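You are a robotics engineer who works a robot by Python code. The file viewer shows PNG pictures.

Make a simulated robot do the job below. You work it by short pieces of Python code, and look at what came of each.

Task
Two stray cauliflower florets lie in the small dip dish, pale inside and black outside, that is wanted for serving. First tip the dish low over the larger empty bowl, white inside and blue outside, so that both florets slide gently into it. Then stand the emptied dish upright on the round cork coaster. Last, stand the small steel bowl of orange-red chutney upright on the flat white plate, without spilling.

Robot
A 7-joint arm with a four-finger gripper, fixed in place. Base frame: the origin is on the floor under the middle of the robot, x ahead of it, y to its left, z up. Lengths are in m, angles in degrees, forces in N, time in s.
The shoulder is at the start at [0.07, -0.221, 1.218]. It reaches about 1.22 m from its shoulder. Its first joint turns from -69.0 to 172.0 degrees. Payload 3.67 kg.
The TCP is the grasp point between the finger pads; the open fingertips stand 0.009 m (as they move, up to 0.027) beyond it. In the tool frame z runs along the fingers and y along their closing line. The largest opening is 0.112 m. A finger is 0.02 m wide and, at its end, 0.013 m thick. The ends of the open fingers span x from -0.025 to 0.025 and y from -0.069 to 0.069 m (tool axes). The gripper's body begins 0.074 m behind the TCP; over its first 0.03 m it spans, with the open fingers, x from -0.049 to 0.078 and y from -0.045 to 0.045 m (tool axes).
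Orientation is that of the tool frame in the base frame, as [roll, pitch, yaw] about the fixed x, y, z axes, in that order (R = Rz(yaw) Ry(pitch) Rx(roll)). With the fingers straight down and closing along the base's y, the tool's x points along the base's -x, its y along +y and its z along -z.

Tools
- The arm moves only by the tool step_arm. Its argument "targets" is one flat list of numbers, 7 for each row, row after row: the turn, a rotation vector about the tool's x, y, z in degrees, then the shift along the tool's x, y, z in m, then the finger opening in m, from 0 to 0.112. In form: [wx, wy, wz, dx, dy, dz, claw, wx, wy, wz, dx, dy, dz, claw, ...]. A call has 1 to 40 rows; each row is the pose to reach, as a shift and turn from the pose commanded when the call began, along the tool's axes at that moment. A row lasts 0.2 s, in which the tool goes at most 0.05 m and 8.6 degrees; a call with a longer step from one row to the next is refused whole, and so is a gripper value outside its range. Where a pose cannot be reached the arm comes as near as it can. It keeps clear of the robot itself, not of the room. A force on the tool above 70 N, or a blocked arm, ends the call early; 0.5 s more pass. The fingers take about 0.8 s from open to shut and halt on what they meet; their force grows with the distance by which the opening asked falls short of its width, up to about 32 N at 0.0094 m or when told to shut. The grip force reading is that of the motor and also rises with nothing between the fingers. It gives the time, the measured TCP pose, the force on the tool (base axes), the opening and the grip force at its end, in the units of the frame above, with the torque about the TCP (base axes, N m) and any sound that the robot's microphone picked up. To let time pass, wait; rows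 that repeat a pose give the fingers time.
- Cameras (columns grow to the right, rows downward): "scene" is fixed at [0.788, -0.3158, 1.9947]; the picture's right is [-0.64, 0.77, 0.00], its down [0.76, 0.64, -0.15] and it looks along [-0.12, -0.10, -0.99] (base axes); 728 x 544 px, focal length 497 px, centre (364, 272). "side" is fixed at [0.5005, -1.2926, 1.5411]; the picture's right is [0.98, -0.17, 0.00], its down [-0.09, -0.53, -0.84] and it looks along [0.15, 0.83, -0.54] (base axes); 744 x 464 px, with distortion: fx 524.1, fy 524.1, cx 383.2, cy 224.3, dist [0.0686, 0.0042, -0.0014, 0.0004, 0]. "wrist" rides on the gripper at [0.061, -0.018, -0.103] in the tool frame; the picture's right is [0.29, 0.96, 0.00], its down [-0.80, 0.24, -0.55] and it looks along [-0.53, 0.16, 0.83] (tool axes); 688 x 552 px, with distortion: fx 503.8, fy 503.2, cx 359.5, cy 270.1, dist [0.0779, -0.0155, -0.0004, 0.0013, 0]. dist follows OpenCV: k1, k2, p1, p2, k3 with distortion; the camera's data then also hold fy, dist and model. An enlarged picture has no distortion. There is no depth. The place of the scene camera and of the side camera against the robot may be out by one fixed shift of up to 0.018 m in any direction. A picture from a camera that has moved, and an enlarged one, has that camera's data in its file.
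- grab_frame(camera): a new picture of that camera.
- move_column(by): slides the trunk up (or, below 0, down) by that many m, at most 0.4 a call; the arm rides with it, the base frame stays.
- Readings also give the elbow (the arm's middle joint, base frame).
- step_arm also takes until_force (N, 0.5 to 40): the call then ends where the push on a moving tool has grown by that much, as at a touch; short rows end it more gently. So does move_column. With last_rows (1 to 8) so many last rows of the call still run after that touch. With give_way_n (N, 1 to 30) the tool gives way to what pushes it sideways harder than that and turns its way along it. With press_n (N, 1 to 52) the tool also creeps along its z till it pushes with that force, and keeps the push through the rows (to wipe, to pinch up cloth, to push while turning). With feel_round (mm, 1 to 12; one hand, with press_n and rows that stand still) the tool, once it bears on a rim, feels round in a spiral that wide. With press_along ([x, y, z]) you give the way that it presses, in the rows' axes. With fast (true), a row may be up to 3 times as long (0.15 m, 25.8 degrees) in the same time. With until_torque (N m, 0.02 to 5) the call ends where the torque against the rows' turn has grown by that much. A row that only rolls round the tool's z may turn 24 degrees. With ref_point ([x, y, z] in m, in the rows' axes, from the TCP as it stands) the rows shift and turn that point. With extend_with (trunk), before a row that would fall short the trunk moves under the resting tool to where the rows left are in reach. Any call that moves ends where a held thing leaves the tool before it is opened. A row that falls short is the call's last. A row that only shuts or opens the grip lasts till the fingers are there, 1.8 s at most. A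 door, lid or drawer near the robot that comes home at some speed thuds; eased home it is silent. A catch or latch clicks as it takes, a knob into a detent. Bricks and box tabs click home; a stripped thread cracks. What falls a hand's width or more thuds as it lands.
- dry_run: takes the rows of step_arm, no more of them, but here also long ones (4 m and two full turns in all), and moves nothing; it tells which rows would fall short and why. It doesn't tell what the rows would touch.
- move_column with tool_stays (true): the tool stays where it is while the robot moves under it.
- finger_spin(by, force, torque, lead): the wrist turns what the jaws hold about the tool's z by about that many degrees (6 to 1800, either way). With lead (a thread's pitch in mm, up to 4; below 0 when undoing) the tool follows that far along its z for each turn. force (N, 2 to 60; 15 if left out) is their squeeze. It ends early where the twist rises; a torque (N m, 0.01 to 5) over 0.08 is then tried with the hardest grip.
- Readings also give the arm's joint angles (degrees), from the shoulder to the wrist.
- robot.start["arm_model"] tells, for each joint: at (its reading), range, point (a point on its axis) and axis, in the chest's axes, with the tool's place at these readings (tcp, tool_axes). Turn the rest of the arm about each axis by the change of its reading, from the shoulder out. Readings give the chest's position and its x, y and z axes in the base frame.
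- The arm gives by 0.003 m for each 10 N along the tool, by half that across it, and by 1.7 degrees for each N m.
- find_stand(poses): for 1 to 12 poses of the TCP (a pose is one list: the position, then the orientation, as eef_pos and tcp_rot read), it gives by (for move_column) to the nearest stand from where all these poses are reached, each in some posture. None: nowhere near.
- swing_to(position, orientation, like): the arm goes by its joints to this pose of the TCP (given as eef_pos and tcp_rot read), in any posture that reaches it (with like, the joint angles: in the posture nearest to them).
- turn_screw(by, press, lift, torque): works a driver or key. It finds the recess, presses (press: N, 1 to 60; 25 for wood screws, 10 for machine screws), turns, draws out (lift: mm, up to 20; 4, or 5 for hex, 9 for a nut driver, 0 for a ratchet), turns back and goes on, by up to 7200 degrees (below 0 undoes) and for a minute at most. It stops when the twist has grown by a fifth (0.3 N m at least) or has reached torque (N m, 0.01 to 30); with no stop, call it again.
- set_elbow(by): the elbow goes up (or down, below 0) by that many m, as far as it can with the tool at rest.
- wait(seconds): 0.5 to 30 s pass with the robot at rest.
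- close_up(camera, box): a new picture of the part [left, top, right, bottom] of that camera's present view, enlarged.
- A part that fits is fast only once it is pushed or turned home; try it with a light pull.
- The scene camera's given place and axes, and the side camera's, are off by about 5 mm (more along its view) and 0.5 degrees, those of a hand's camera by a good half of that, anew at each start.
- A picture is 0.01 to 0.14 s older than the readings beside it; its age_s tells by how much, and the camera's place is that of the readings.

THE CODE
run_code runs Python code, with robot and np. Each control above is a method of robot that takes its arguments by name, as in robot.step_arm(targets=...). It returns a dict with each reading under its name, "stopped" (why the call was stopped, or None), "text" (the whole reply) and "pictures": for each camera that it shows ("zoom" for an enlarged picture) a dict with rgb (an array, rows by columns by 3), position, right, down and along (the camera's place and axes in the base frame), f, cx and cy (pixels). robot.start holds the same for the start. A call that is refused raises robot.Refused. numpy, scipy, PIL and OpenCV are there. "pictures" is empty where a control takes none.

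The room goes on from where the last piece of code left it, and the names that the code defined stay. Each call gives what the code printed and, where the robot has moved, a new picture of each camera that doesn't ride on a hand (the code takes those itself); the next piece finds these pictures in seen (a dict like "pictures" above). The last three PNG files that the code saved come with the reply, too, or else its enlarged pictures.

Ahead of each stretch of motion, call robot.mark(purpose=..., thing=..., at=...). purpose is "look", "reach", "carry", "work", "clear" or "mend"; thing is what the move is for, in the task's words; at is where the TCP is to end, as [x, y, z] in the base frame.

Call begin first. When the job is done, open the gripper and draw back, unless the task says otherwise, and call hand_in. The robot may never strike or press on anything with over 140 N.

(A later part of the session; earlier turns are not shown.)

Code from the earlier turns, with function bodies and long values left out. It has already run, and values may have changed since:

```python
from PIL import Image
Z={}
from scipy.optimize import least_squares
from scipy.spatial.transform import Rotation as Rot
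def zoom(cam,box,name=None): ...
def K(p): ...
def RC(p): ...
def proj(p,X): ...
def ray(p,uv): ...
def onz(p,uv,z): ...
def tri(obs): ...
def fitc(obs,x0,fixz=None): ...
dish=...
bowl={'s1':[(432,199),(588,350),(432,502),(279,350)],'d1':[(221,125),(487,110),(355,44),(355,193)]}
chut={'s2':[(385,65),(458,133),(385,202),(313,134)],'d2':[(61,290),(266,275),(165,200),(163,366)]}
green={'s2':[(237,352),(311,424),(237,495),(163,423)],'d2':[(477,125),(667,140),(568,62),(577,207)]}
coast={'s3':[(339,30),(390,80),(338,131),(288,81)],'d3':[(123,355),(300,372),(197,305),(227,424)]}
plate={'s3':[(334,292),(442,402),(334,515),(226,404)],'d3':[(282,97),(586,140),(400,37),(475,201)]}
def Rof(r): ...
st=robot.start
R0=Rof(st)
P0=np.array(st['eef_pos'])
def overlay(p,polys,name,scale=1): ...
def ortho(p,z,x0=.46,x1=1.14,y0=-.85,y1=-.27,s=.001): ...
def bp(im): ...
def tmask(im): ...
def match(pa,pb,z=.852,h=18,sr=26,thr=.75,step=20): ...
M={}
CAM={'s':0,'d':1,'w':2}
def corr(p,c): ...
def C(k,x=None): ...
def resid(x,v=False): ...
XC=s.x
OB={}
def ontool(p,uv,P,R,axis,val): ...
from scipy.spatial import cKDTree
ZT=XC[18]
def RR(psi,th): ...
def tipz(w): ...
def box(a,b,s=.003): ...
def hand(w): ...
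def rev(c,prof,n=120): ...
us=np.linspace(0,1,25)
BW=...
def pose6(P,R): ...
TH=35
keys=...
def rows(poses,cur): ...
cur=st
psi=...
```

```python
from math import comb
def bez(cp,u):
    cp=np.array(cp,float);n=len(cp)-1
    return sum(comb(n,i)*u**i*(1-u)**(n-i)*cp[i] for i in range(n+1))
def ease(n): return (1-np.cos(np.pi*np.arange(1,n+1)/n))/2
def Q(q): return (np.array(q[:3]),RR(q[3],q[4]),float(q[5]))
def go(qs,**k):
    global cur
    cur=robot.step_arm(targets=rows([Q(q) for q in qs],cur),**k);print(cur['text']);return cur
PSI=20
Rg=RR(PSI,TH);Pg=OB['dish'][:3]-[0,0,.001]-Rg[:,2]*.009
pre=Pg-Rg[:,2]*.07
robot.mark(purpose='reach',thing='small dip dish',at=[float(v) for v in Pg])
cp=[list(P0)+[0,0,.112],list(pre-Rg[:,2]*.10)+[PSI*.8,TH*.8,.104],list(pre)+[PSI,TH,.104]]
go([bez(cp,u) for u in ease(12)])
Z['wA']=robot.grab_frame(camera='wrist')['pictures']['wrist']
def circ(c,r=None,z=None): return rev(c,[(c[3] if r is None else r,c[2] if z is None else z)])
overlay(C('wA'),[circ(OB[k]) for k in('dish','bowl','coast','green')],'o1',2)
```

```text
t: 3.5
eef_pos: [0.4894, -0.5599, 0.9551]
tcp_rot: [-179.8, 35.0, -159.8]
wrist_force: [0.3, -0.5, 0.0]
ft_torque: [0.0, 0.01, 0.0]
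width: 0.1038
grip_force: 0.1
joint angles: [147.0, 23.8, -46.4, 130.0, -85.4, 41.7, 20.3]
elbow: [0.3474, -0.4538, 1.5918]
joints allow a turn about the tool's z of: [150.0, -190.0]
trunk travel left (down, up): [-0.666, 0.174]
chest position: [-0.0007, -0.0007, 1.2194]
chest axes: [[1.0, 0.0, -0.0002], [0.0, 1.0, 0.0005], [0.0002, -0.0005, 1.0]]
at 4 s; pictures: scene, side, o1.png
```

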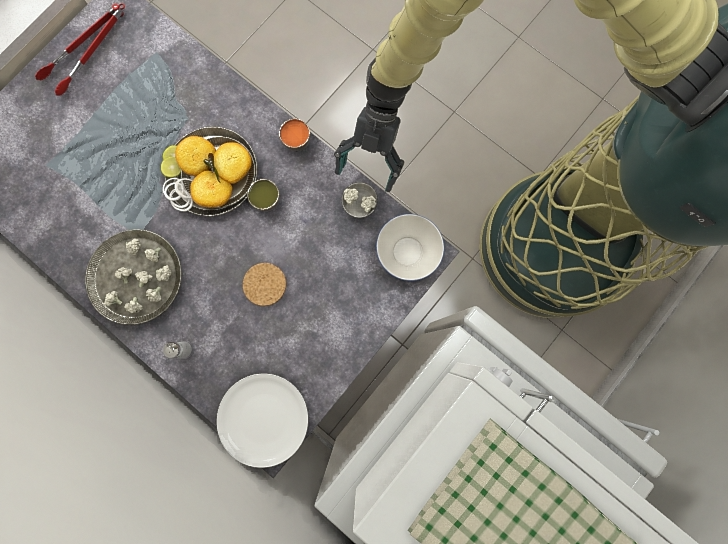

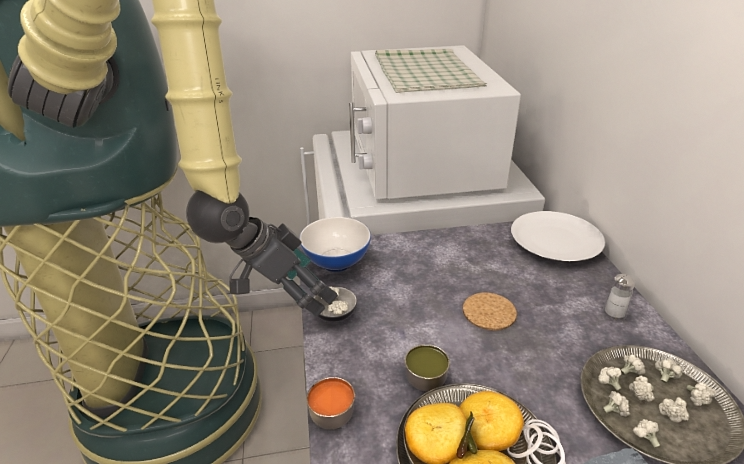

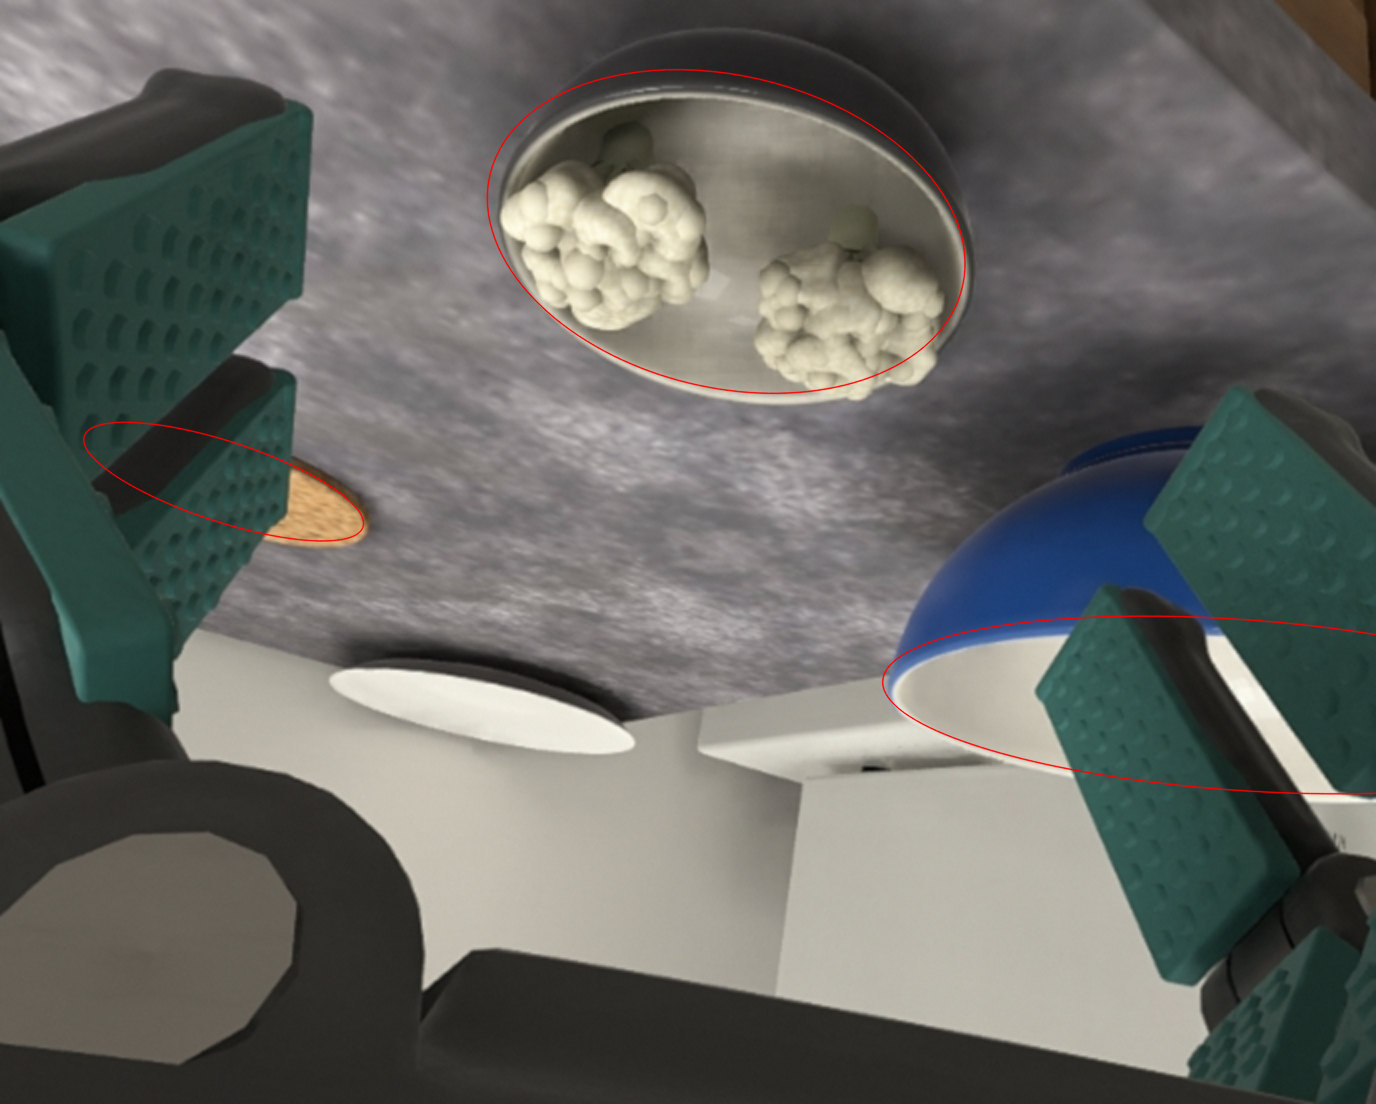

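```python
Z['wU']=zoom('wrist',[130,0,600,340])
m=match(Z['wT'],Z['wU'],z=.861,h=14,sr=16,thr=.7,step=12);print(len(m))
d=onz(C('wU'),m[:,1],ZT)-onz(C('wT'),m[:,0],ZT);print(np.median(d,0),d.std(0))
M['wT','wU']=m
EX={'wU':0,'wA':0}
_res=resid
def C(k,x=None):
    x=XC if x is None else x
    i=CAM[k[0]]; c=x[6*i:6*i+6].copy()
    if k in EX and len(x)>21: c=c+x[21+6*EX[k]:27+6*EX[k]]
    return corr(Z[k],c)
def resid2(x,v=False):
    e=x[21:].reshape(-1,6)
    return np.r_[_res(x,v),(e[:,:3]/.0008).ravel(),(np.degrees(e[:,3:])/.15).ravel()]
s=least_squares(resid2,np.r_[XC[:21],np.zeros(6)],loss='soft_l1',x_scale=.005);XC=s.x
resid2(XC,True);print(XC[:18].reshape(3,6).round(4),XC[18:].round(4), np.sqrt(np.diag(np.linalg.inv(s.jac.T@s.jac)))[18])
ALL=dict(dish=dish,bowl=bowl,chut=chut,green=green,coast=coast,plate=plate)
for n,o in ALL.items():
    r=fitc([(C(k),v) for k,v in o.items()],[.6,-.4,.8,.05]);OB[n]=r[0];print(n,r)
ZT=XC[18]
def tippolys(r):
    P,R,w=np.array(r['eef_pos']),Rof(r),r['width'];t=tipz(w)
    return [P+np.array([[sx*.005,sy*w/2,t],[sx*.025,sy*w/2,t],[sx*.025,sy*w/2,t-.04],[sx*.005,sy*w/2,t-.04]])@R.T for sx in(-1,1) for sy in(-1,1)]
overlay(C('wA'),[circ(OB[k]) for k in('dish','bowl','coast','plate')]+tippolys(cur),'o1',2)
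Z['d7']=zoom('side',[260,250,380,330]);overlay(C('d7'),[circ(OB['dish'])]+tippolys(cur),'o2')
```

```text
282
[0.00159008 0.00331921 0.        ] [0.0005505  0.00019066 0.        ]
sT dT 363 [4.e-05 5.e-05]
sT wT 186 [5.e-05 5.e-05]
dT wT 185 [4.e-05 5.e-05]
wT wU 282 [5.e-05 4.e-05]
w4 [0.0002 0.0002]
w4 [ 0.0001 -0.0006]
w4 [0.0003 0.0002]
w5 [-0.     -0.0002]
w5 [-0.     -0.0001]
w5 [-0.0001  0.    ]
w5 [ 0.0001 -0.0007]
d5 [ 0.     -0.0005]
s4 [-0.0009  0.    ]
s4 [-0.0007  0.0005]
[[ 0.0038 -0.0098  0.0003  0.0042  0.0031 -0.0044]
 [-0.006   0.0018  0.0023 -0.0027  0.0028  0.0007]
 [ 0.0006  0.0013  0.0078  0.0033  0.0011 -0.0006]] [ 8.622e-01 -9.000e-04  2.000e-04 -2.600e-03 -9.000e-04 -1.300e-03
 -4.000e-04 -1.200e-03 -7.000e-04] 0.0020786637143875054
dish (array([ 0.5318, -0.5438,  0.891 ,  0.0416]), 0.00051)
bowl (array([ 0.5507, -0.3823,  0.9283,  0.0744]), 0.00058)
chut (array([ 0.5066, -0.7627,  0.898 ,  0.0358]), 0.00023)
green (array([ 0.6644, -0.7207,  0.8979,  0.0359]), 0.00017)
coast (array([ 0.8187, -0.589 ,  0.8665,  0.0497]), 0.00058)
plate (array([ 1.0441, -0.3912,  0.881 ,  0.0994]), 0.00036)
at 4 s; pictures: o1.png, o2.png
```

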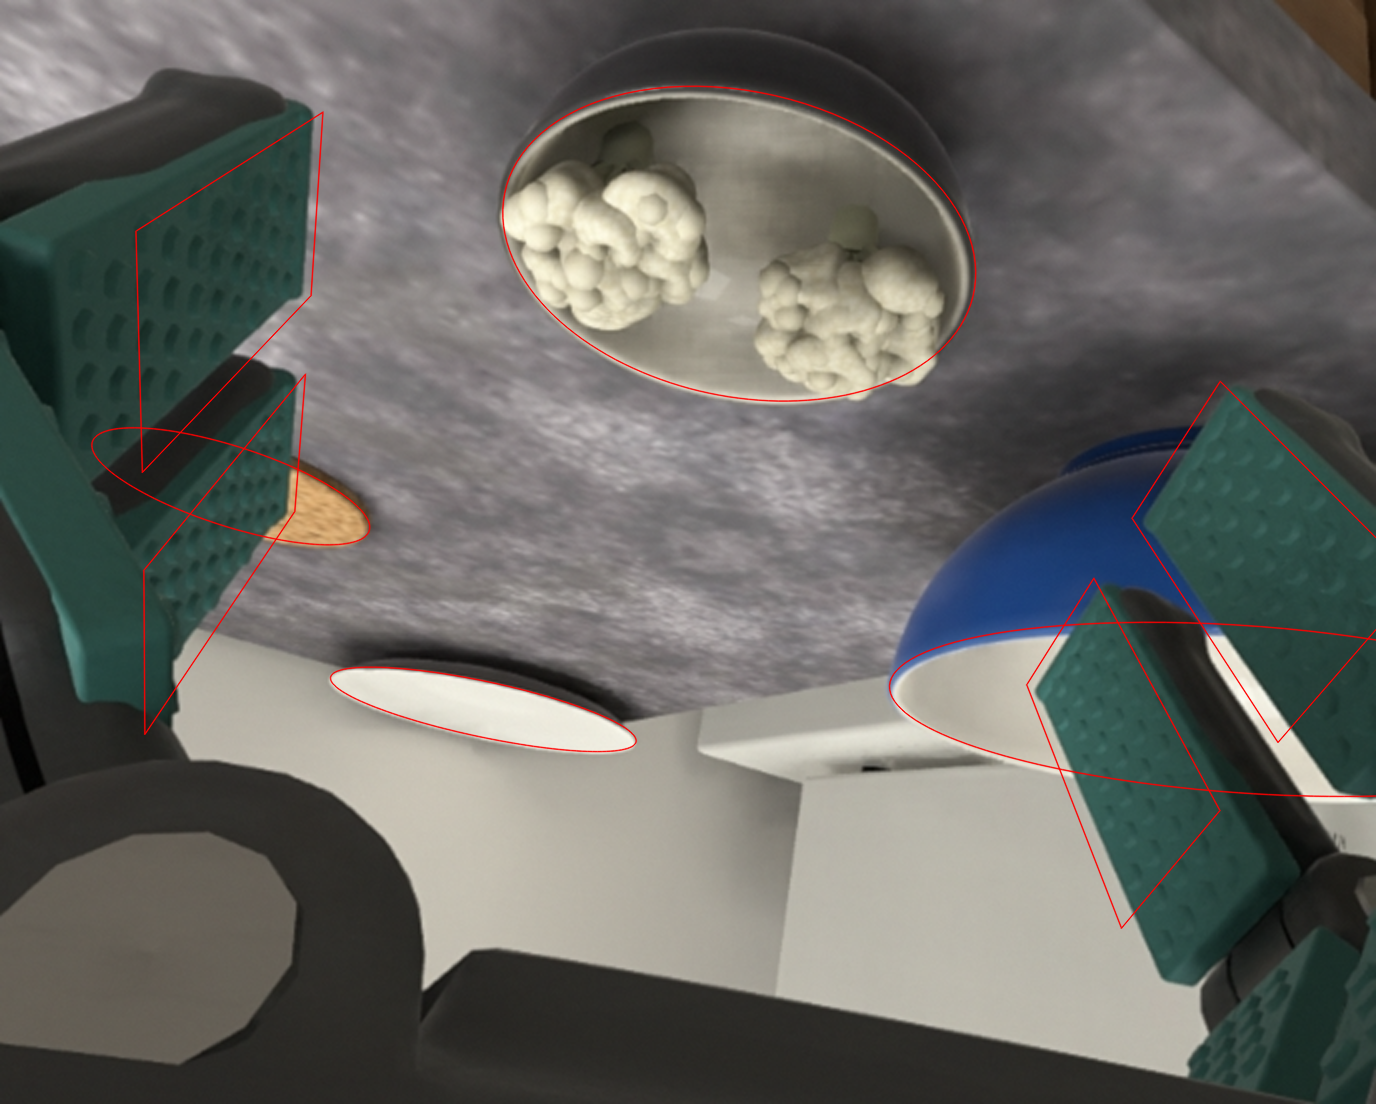

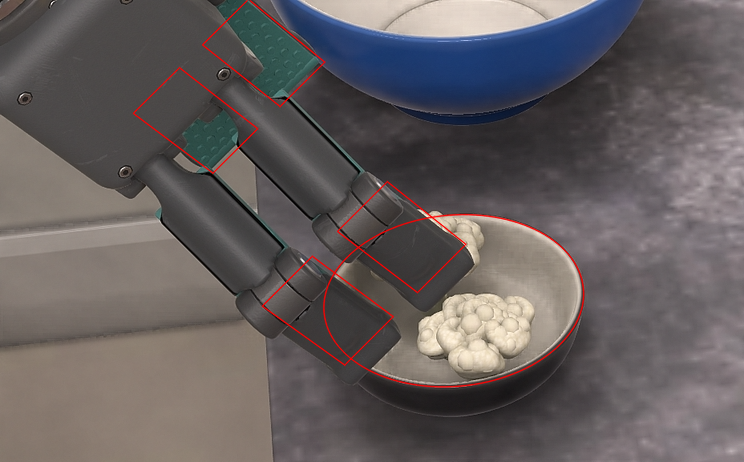

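```python
off=XC[21:24]@RC(Z['wA']);print(off)
Pg=OB['dish'][:3]-[0,0,.001]-Rg[:,2]*.009-off;print(Pg)
robot.mark(purpose='reach',thing='small dip dish',at=[float(v) for v in Pg])
cp=[list(cur['eef_pos'])+[PSI,TH,.104],list(Pg)+[PSI,TH,.104]]
qs=[bez(cp,u) for u in ease(6)]+[list(Pg)+[PSI,TH,w] for w in(.094,.086,.080,.076,.076)]
go(qs)
Z['wB']=robot.grab_frame(camera='wrist')['pictures']['wrist'];EX['wB']=0
overlay(C('wB'),[circ(OB[k]) for k in('dish','bowl')],'o1',2)
zoom('side',[270,250,380,335],'d8');zoom('scene',[310,140,420,240],'s8');
```

```text
[ 0.00018294 -0.00307454  0.0001785 ]
[ 0.52676619 -0.54249103  0.89719386]
t: 7.0
eef_pos: [0.525, -0.5409, 0.8952]
tcp_rot: [179.8, 35.0, -160.1]
wrist_force: [-0.4, 0.8, 1.5]
mean force: [-0.27, 0.06, 1.05]
ft_torque: [0.0, 0.03, 0.03]
width: 0.0835
grip_force: 21.4
joint angles: [139.6, 26.6, -38.4, 126.8, -76.3, 40.2, 14.8]
elbow: [0.3822, -0.4735, 1.5451]
joints allow a turn about the tool's z of: [240.0, -220.0]
trunk travel left (down, up): [-0.666, 0.174]
chest position: [-0.0009, -0.0006, 1.2194]
chest axes: [[1.0, 0.0001, -0.0001], [-0.0001, 1.0, 0.0004], [0.0001, -0.0004, 1.0]]
at 7 s; pictures: scene, side, o1.png, d8.png, s8.png
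```

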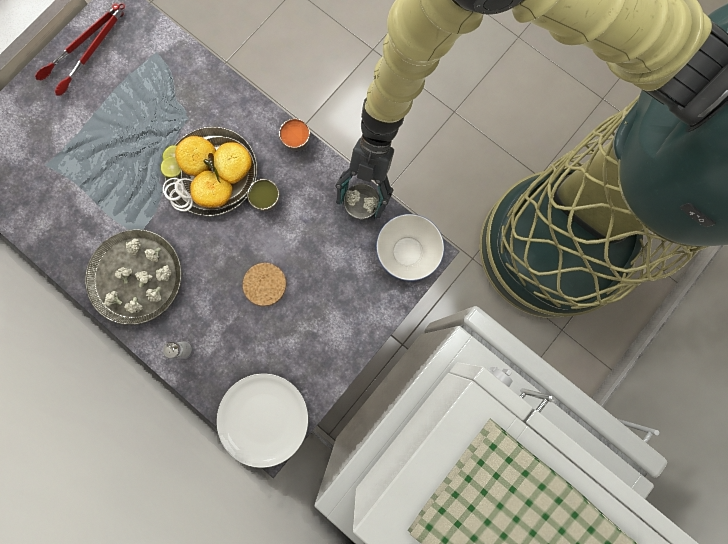

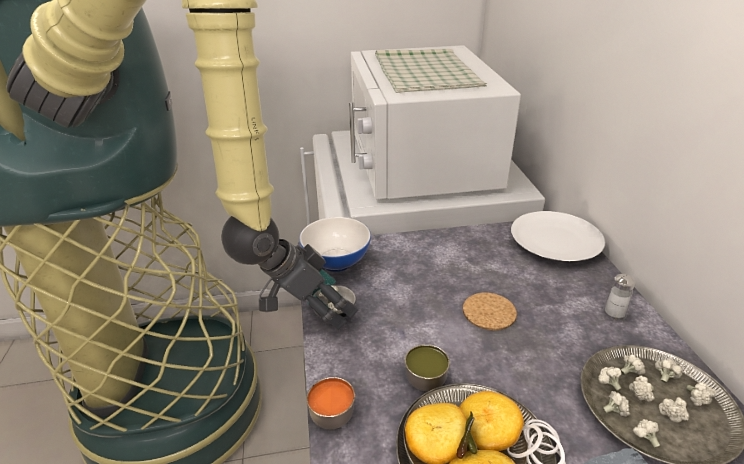

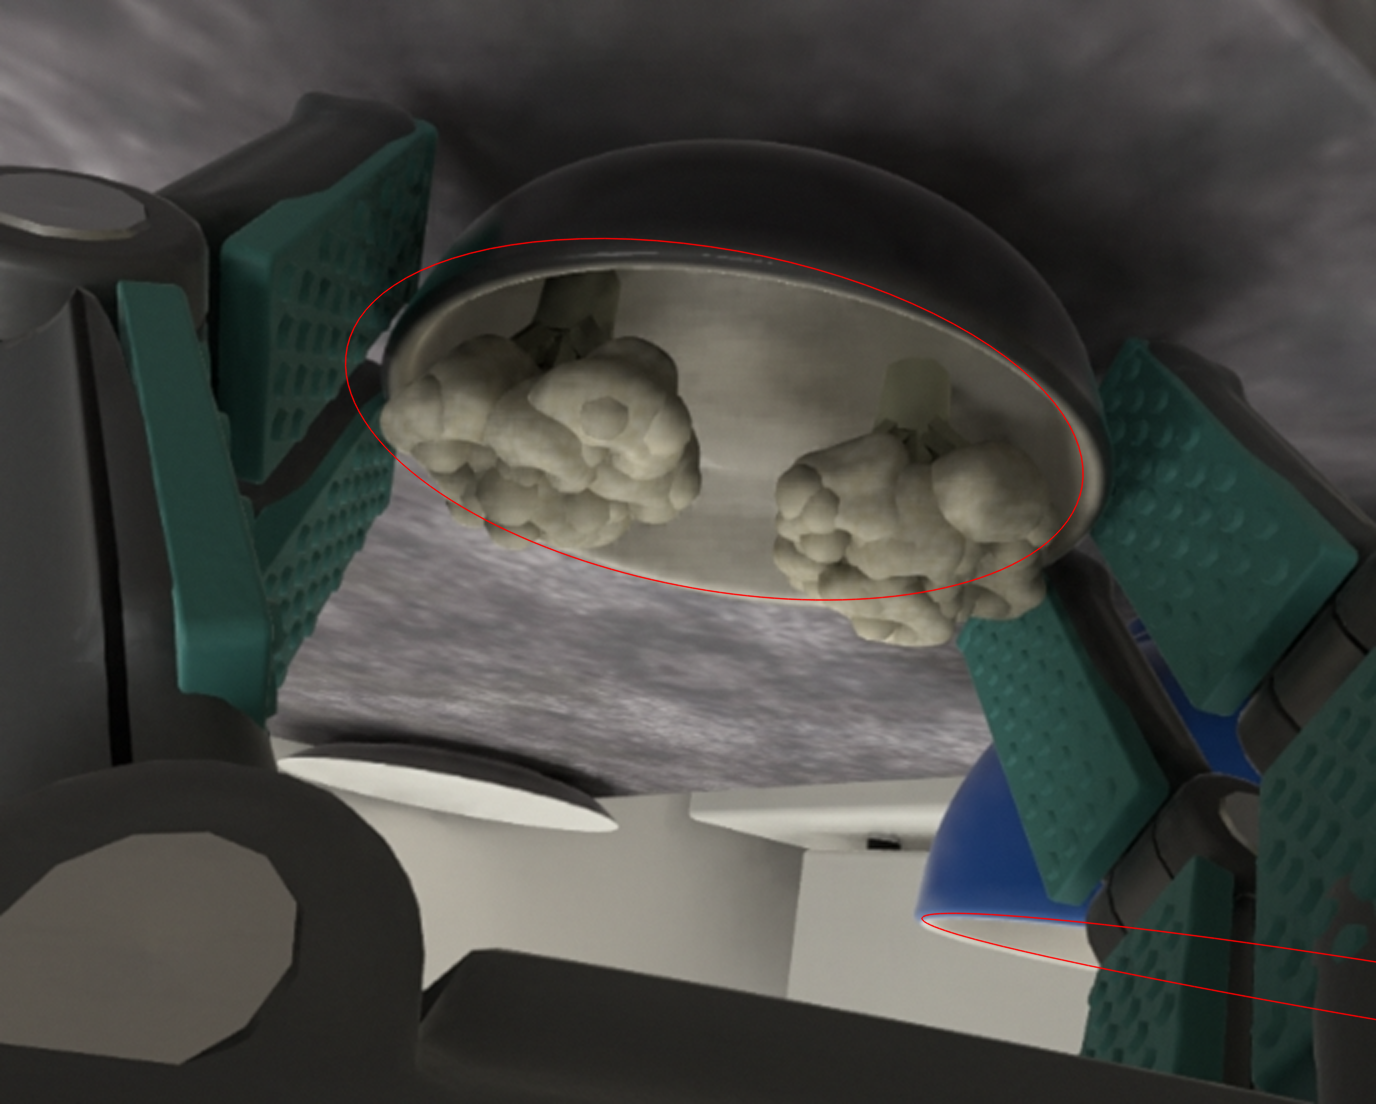

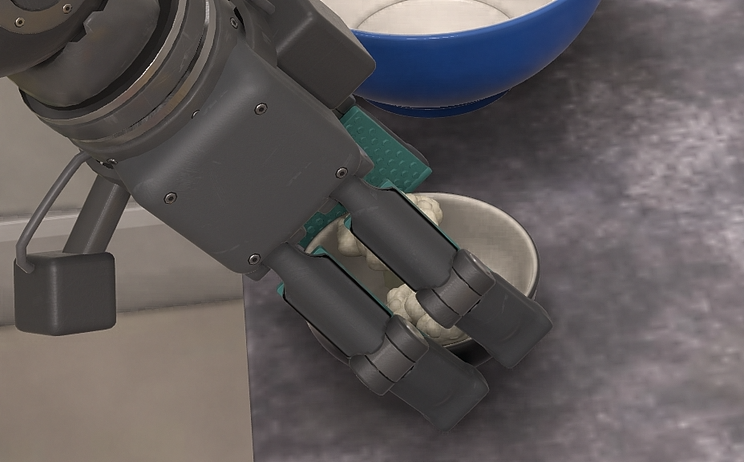

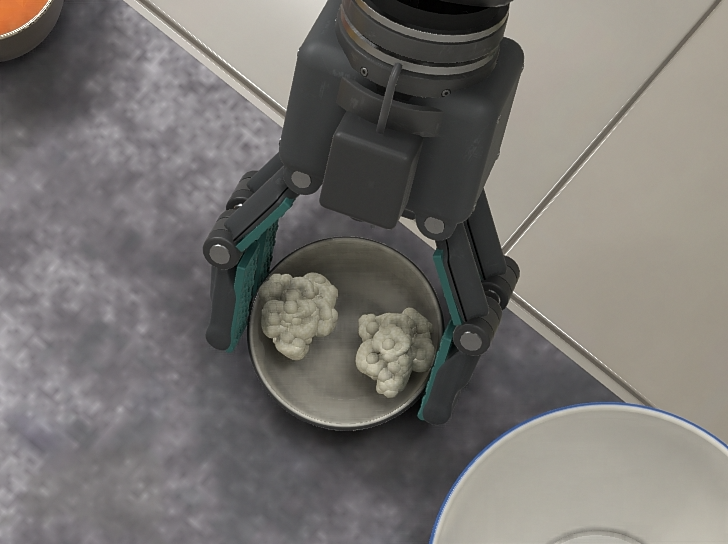

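```python
del EX['wB']
def heldcircle(k,r_read,pts,rad,n0,c0):
    p=C(k);P,R=np.array(r_read['eef_pos']),Rof(r_read)
    rr=ray(p,pts)@R;o=(p['position']-P)@R
    def res(x):
        n=Rot.from_rotvec(x[3:6]).apply(n0);t=((x[:3]-o)@n)/(rr@n);X=o+rr*t[:,None]
        return np.r_[np.linalg.norm(X-x[:3],axis=1)-rad,x[3:6]*.002]
    s=least_squares(res,np.r_[c0,0,0,0]);n=Rot.from_rotvec(s.x[3:]).apply(n0)
    return s.x[:3].round(4),(R@n).round(3),np.std(s.fun)
pts=np.array([(385,375),(430,303),(520,265),(640,253),(770,263),(900,300),(1020,362),(1090,430),(1112,480),(1090,535),(760,603),(650,585),(560,555)])/2
print(heldcircle('wB',cur,pts,.0418,Rg.T@[0,0,1],[0,0,.008]))
GR=dict(cur)
CMD=[.5262,-.5418,.896,PSI,TH,.076]
def go(qs,**k):
    global cur,CMD
    p,r,_=Q(CMD);base={'eef_pos':p,'tcp_rot':pose6(p,r)[3:]}
    cur=robot.step_arm(targets=rows([Q(q) for q in qs],base),**k);print(cur['text'])
    CMD=list(qs[-1])
    if cur['stopped']: CMD[:3]=list(cur['eef_pos'])
    print('read-cmd',(np.array(cur['eef_pos'])-qs[-1][:3]).round(4));return cur
def dry(qs):
    p,r,_=Q(CMD);base={'eef_pos':p,'tcp_rot':pose6(p,r)[3:]}
    return robot.dry_run(targets=rows([Q(q) for q in qs],base))['text']
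dc=np.array([0,0,.008])
DP=(rev([0,0],[(.042,0),(.041,-.007),(.038,-.015),(.033,-.022),(.026,-.029),(.015,-.029)],60))@Rg+dc
HP=np.vstack([hand(.0835),DP]);hd=np.array([np.cos(np.radians(PSI)),np.sin(np.radians(PSI)),0])
lip=dc+Rg.T@hd*.042
for back in(0,.008,.016):
  print('back',back)
  for a in(0,20,40,50,60,70,80,90,100,110):
    R=RR(PSI,TH-a);c=OB['bowl'][:3]-hd*back-R@dc
    for z in np.arange(1.0,.9,-.002):
        c[2]=z
        if BW.query(c+HP@R.T,distance_upper_bound=.009)[0].min()<.009: break
    c[2]=z+.002;L=c+R@lip
    print(a,round(c[2],3),'lip fwd',round((L-OB['bowl'][:3])@hd,3),'lip over floor',round(L[2]-.871,3))
```

```text
(array([-0.0039,  0.0014,  0.0082]), array([-0.012, -0.003,  1.   ]), np.float64(0.00032044709038122916))
back 0
0 0.948 lip fwd 0.042 lip over floor 0.07
20 0.946 lip fwd 0.039 lip over floor 0.053
40 0.946 lip fwd 0.032 lip over floor 0.04
50 0.946 lip fwd 0.027 lip over floor 0.035
60 0.948 lip fwd 0.021 lip over floor 0.033
70 0.948 lip fwd 0.014 lip over floor 0.031
80 0.946 lip fwd 0.007 lip over floor 0.028
90 0.948 lip fwd 0.0 lip over floor 0.03
100 0.954 lip fwd -0.007 lip over floor 0.038
110 0.958 lip fwd -0.014 lip over floor 0.045
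back 0.008
0 0.952 lip fwd 0.034 lip over floor 0.074
20 0.954 lip fwd 0.031 lip over floor 0.061
40 0.95 lip fwd 0.024 lip over floor 0.044
50 0.946 lip fwd 0.019 lip over floor 0.035
60 0.944 lip fwd 0.013 lip over floor 0.029
70 0.944 lip fwd 0.006 lip over floor 0.027
80 0.946 lip fwd -0.001 lip over floor 0.028
90 0.948 lip fwd -0.008 lip over floor 0.03
100 0.954 lip fwd -0.015 lip over floor 0.038
110 0.956 lip fwd -0.022 lip over floor 0.043
back 0.016
0 0.958 lip fwd 0.026 lip over floor 0.08
20 0.96 lip fwd 0.023 lip over floor 0.067
40 0.954 lip fwd 0.016 lip over floor 0.048
50 0.95 lip fwd 0.011 lip over floor 0.039
60 0.946 lip fwd 0.005 lip over floor 0.031
70 0.944 lip fwd -0.002 lip over floor 0.027
80 0.946 lip fwd -0.009 lip over floor 0.028
90 0.948 lip fwd -0.016 lip over floor 0.03
100 0.952 lip fwd -0.023 lip over floor 0.036
110 0.962 lip fwd -0.03 lip over floor 0.049
at 7 s; pictures: none, as the robot has not moved
```

```python
dc=np.array([-.003,0,.008])
DP=(rev([0,0],[(.042,0),(.041,-.007),(.038,-.015),(.033,-.022),(.026,-.029),(.015,-.029)],60))@Rg+dc
HP=np.vstack([hand(.0835),DP])
def pourq(a):
    R=RR(PSI,TH-a);back=np.interp(a,[0,40,70,90,110],[0,.006,.010,.008,.002])
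    c=OB['bowl'][:3]-hd*back-R@dc+[0,.001,0]
    c[2]=np.interp(a,[0,20,40,60,80,90,100,110,120],[.975,.964,.955,.950,.949,.951,.956,.962,.975])
    return list(c)+[PSI,TH-a,.076]
def clr(qs,pts): return [round(float(BW.query(Q(q)[0]+pts@Q(q)[1].T)[0].min()),3) for q in qs]
e=np.array(pourq(0));s0=np.array(CMD)
cp=[s0,s0+[0,0,.09,0,0,0],s0+[0,.01,.10,0,0,0],e]
qs=[bez(cp,u) for u in ease(14)]
print(clr(qs,HP));pq=[pourq(a) for a in range(0,121,10)];print(clr(pq,HP))
t=dry(qs+pq);print(t)
if min(clr(qs,HP))>.012 and t.startswith('every'):
    robot.mark(purpose='carry',thing='small dip dish',at=[float(v) for v in e[:3]])
    go(qs)
    Z['wC']=robot.grab_frame(camera='wrist')['pictures']['wrist'];overlay(C('wC'),[circ(OB['bowl'])],'o1',2)
    zoom('side',[260,160,420,280],'d9');zoom('scene',[355,185,475,295],'s9');
```

```text
[0.028, 0.028, 0.023, 0.023, 0.029, 0.033, 0.032, 0.027, 0.023, 0.022, 0.02, 0.02, 0.021, 0.022]
[0.022, 0.019, 0.015, 0.013, 0.012, 0.014, 0.012, 0.011, 0.01, 0.011, 0.012, 0.014, 0.016]
every row is in reach
t: 9.0
eef_pos: [0.53, -0.5003, 0.9842]
tcp_rot: [-179.9, 34.9, -160.0]
wrist_force: [0.8, 0.5, -0.2]
ft_torque: [-0.02, 0.03, 0.0]
width: 0.0761
grip_force: 0.0
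joint angles: [149.0, 17.9, -39.8, 132.5, -81.5, 37.8, 24.5]
elbow: [0.3467, -0.4036, 1.622]
joints allow a turn about the tool's z of: [170.0, -200.0]
trunk travel left (down, up): [-0.666, 0.174]
chest position: [0.001, -0.0005, 1.2178]
chest axes: [[1.0, -0.0001, -0.0002], [0.0001, 1.0, -0.0003], [0.0002, 0.0003, 1.0]]
stopped in row 9: the held thing left the tool; the commanded pose is now the measured one
read-cmd [-0.0141 -0.1166  0.0092]
at 9 s; pictures: scene, side, o1.png, d9.png, s9.png
```

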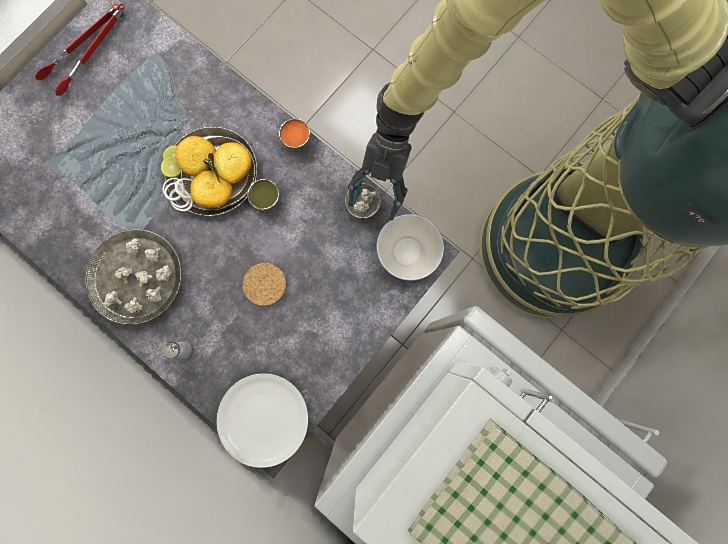

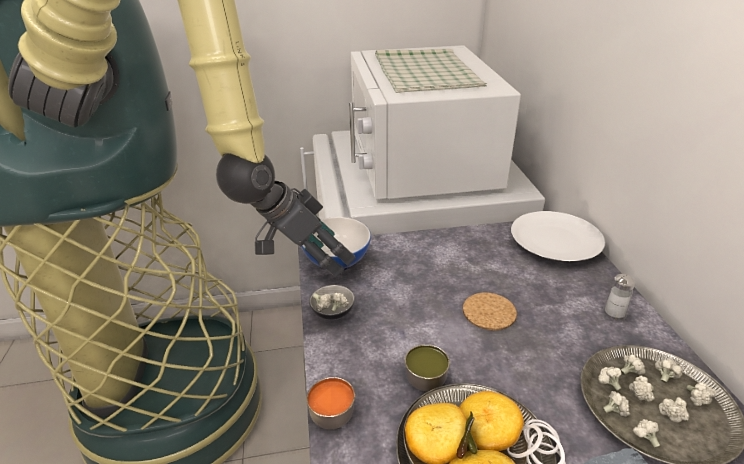

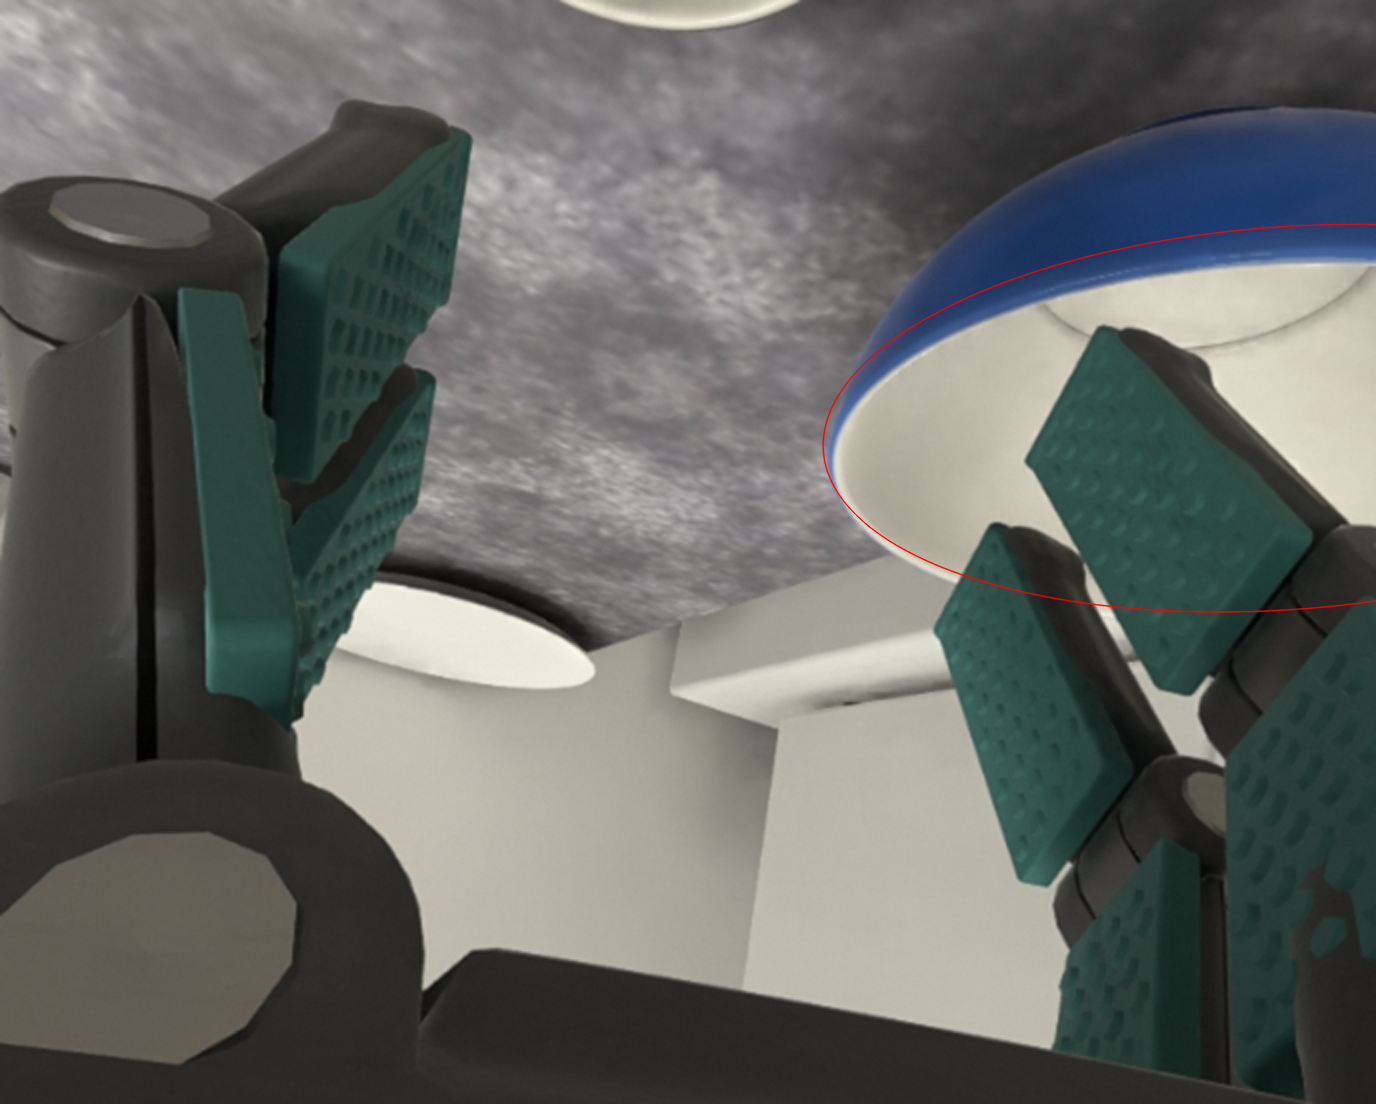

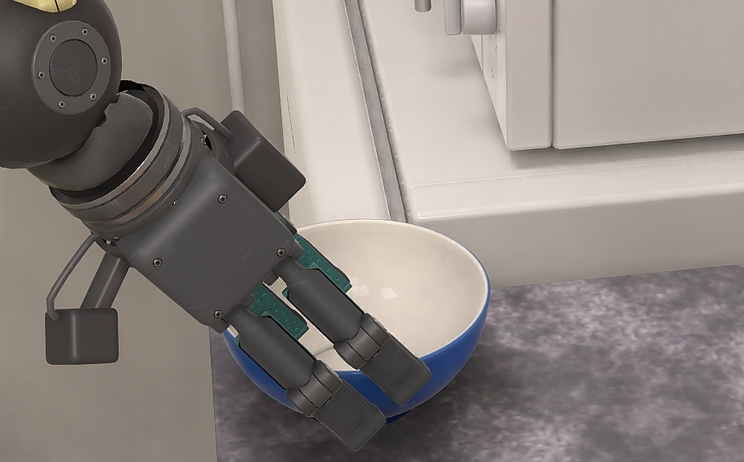

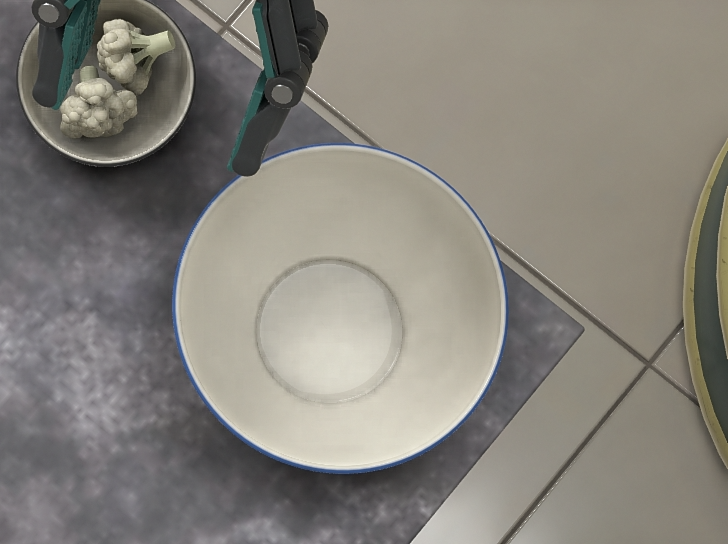

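```python
def padc(k,r,lst):
    for nm,x,uv in lst: print(k,nm,ontool(C(k),[np.array(uv)/2],np.array(r['eef_pos']),Rof(r),0,x)[0])
padc('wB',GR,[('R tip',.025,(1135,340)),('R base',.025,(1345,555)),('R base',.005,(1205,710)),('R tip',-.025,(957,642)),('R base',-.025,(1052,895)),('R base',-.005,(1148,780)),('L tip',.025,(437,130)),('L base',.025,(270,255)),('L base',.005,(262,478)),('L tip',-.025,(390,505))])
padc('wC',cur,[('R tip',.025,(1101,326)),('R tip',.005,(1026,460)),('R base',.025,(1298,538)),('R base',.005,(1166,690)),('R tip',-.005,(993,524)),('R tip',-.025,(934,628)),('R base',-.025,(1022,880)),('R base',-.005,(1115,765)),('L tip',.025,(471,135)),('L tip',.005,(447,302)),('L base',.025,(322,260)),('L base',.005,(309,480)),('L tip',-.005,(436,375)),('L tip',-.025,(417,507))])
zoom('scene',[330,170,400,230],'sa');zoom('side',[298,275,368,330],'da')
Image.fromarray(Z['s8']['rgb'][200:460,180:540]).resize((1440,1040),Image.BICUBIC).save('o1.png')
```

```text
wB R tip [0.025  0.0401 0.0124]
wB R base [ 0.025   0.0424 -0.0296]
wB R base [ 0.005   0.0438 -0.0266]
wB R tip [-0.025   0.042   0.0172]
wB R base [-0.025   0.044  -0.0252]
wB R base [-0.005   0.0438 -0.0263]
wB L tip [ 0.025  -0.0387  0.0118]
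wB L base [ 0.025  -0.0407 -0.0287]
wB L base [ 0.005  -0.0414 -0.0259]
wB L tip [-0.025  -0.0394  0.0172]
wC R tip [0.025  0.0374 0.014 ]
wC R tip [0.005  0.0392 0.0179]
wC R base [ 0.025   0.0396 -0.0288]
wC R base [ 0.005   0.0414 -0.025 ]
wC R tip [-0.005   0.0392  0.0176]
wC R tip [-0.025   0.0397  0.0193]
wC R base [-0.025   0.0414 -0.0241]
wC R base [-0.005   0.0414 -0.0253]
wC L tip [ 0.025  -0.0349  0.0147]
wC L tip [ 0.005  -0.0354  0.0179]
wC L base [ 0.025  -0.0371 -0.0265]
wC L base [ 0.005  -0.0375 -0.0242]
wC L tip [-0.005  -0.0356  0.0185]
wC L tip [-0.025  -0.0354  0.0186]
at 9 s; pictures: sa.png, da.png, o1.png
```

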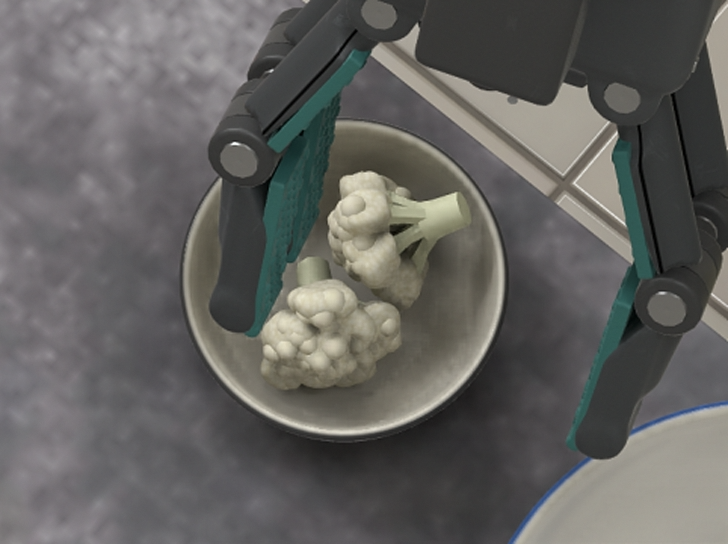

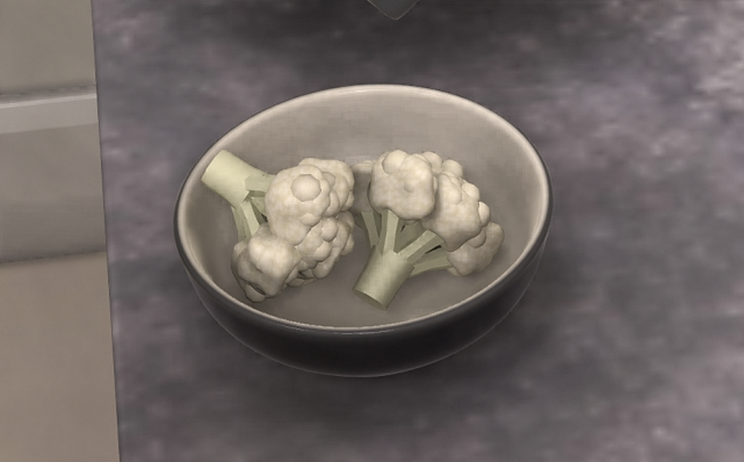

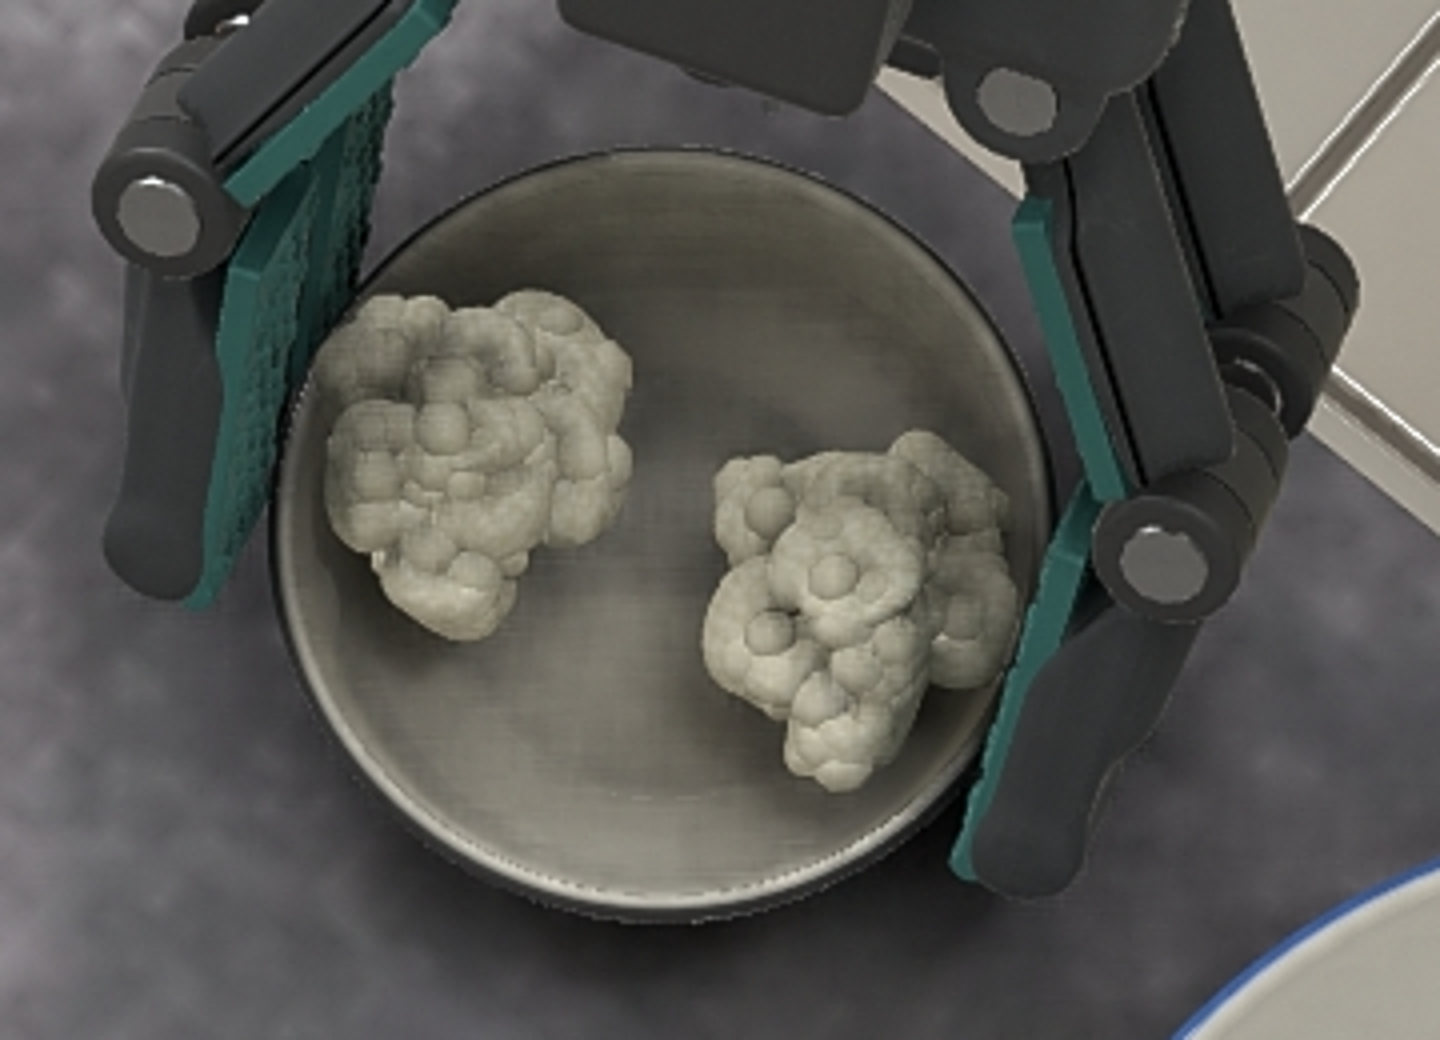

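```python
Pr,Rr=np.array(GR['eef_pos']),Rof(GR)
X,e=tri([(C('s8'),(417.5,417)),(C('d8'),(431,171))]);print('tip +y,x=-.025',X.round(4),e,((X-Pr)@Rr).round(4))
r=fitc([(C('s8'),[(346,236),(247,330),(346,428),(444,326),(275,398),(415,265),(280,262)]),(C('d8'),[(539,263),(450,192),(505,213),(528,300)])],[.53,-.54,.89,.04]);print(r,((r[0][:3]-Pr)@Rr).round(4))
print('rim centre relative to that tip, tool axes',((r[0][:3]-X)@Rr).round(4))
r=fitc([(C('sa'),[(181,280),(509,280),(345,438),(350,118),(228,390),(462,390),(462,165)]),(C('da'),[(173,220),(553,200),(362,333),(378,84),(230,302),(500,288),(500,120),(225,135)])],[.53,-.54,.89,.04]);print('now',r)
OB['dish2']=r[0]
print('bowl',fitc([(C('s9'),[(172,308),(508,308),(340,144),(340,474)])],[.55,-.38,.93,.07],fixz=OB['bowl'][2]))
overlay(C('da'),[circ(OB['dish2'],rr,OB['dish2'][2]+dz) for rr,dz in[(.0418,0),(.0405,-.007),(.0375,-.014),(.032,-.021),(.024,-.028)]],'o1',2)
Image.fromarray(Z['wB']['rgb'][40:330,100:330]).resize((920,1160),Image.BICUBIC).save('o2.png')
zoom('wrist',[440,140,688,460],'wz');
```

```text
tip +y,x=-.025 [ 0.5402 -0.491   0.8952] [np.float64(8.319705387198152e-05), np.float64(8.319705387188517e-05)] [-0.0256  0.0417  0.0181]
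(array([ 0.5304, -0.5385,  0.8916,  0.0418]), 0.00034) [-0.0028  0.0004  0.0063]
rim centre relative to that tip, tool axes [ 0.0229 -0.0413 -0.0117]
now (array([ 0.5279, -0.5371,  0.8908,  0.0417]), 0.00052)
bowl (array([ 0.5507, -0.3826,  0.9283,  0.0744]), 4e-05)
at 9 s; pictures: o1.png, o2.png, wz.png
```

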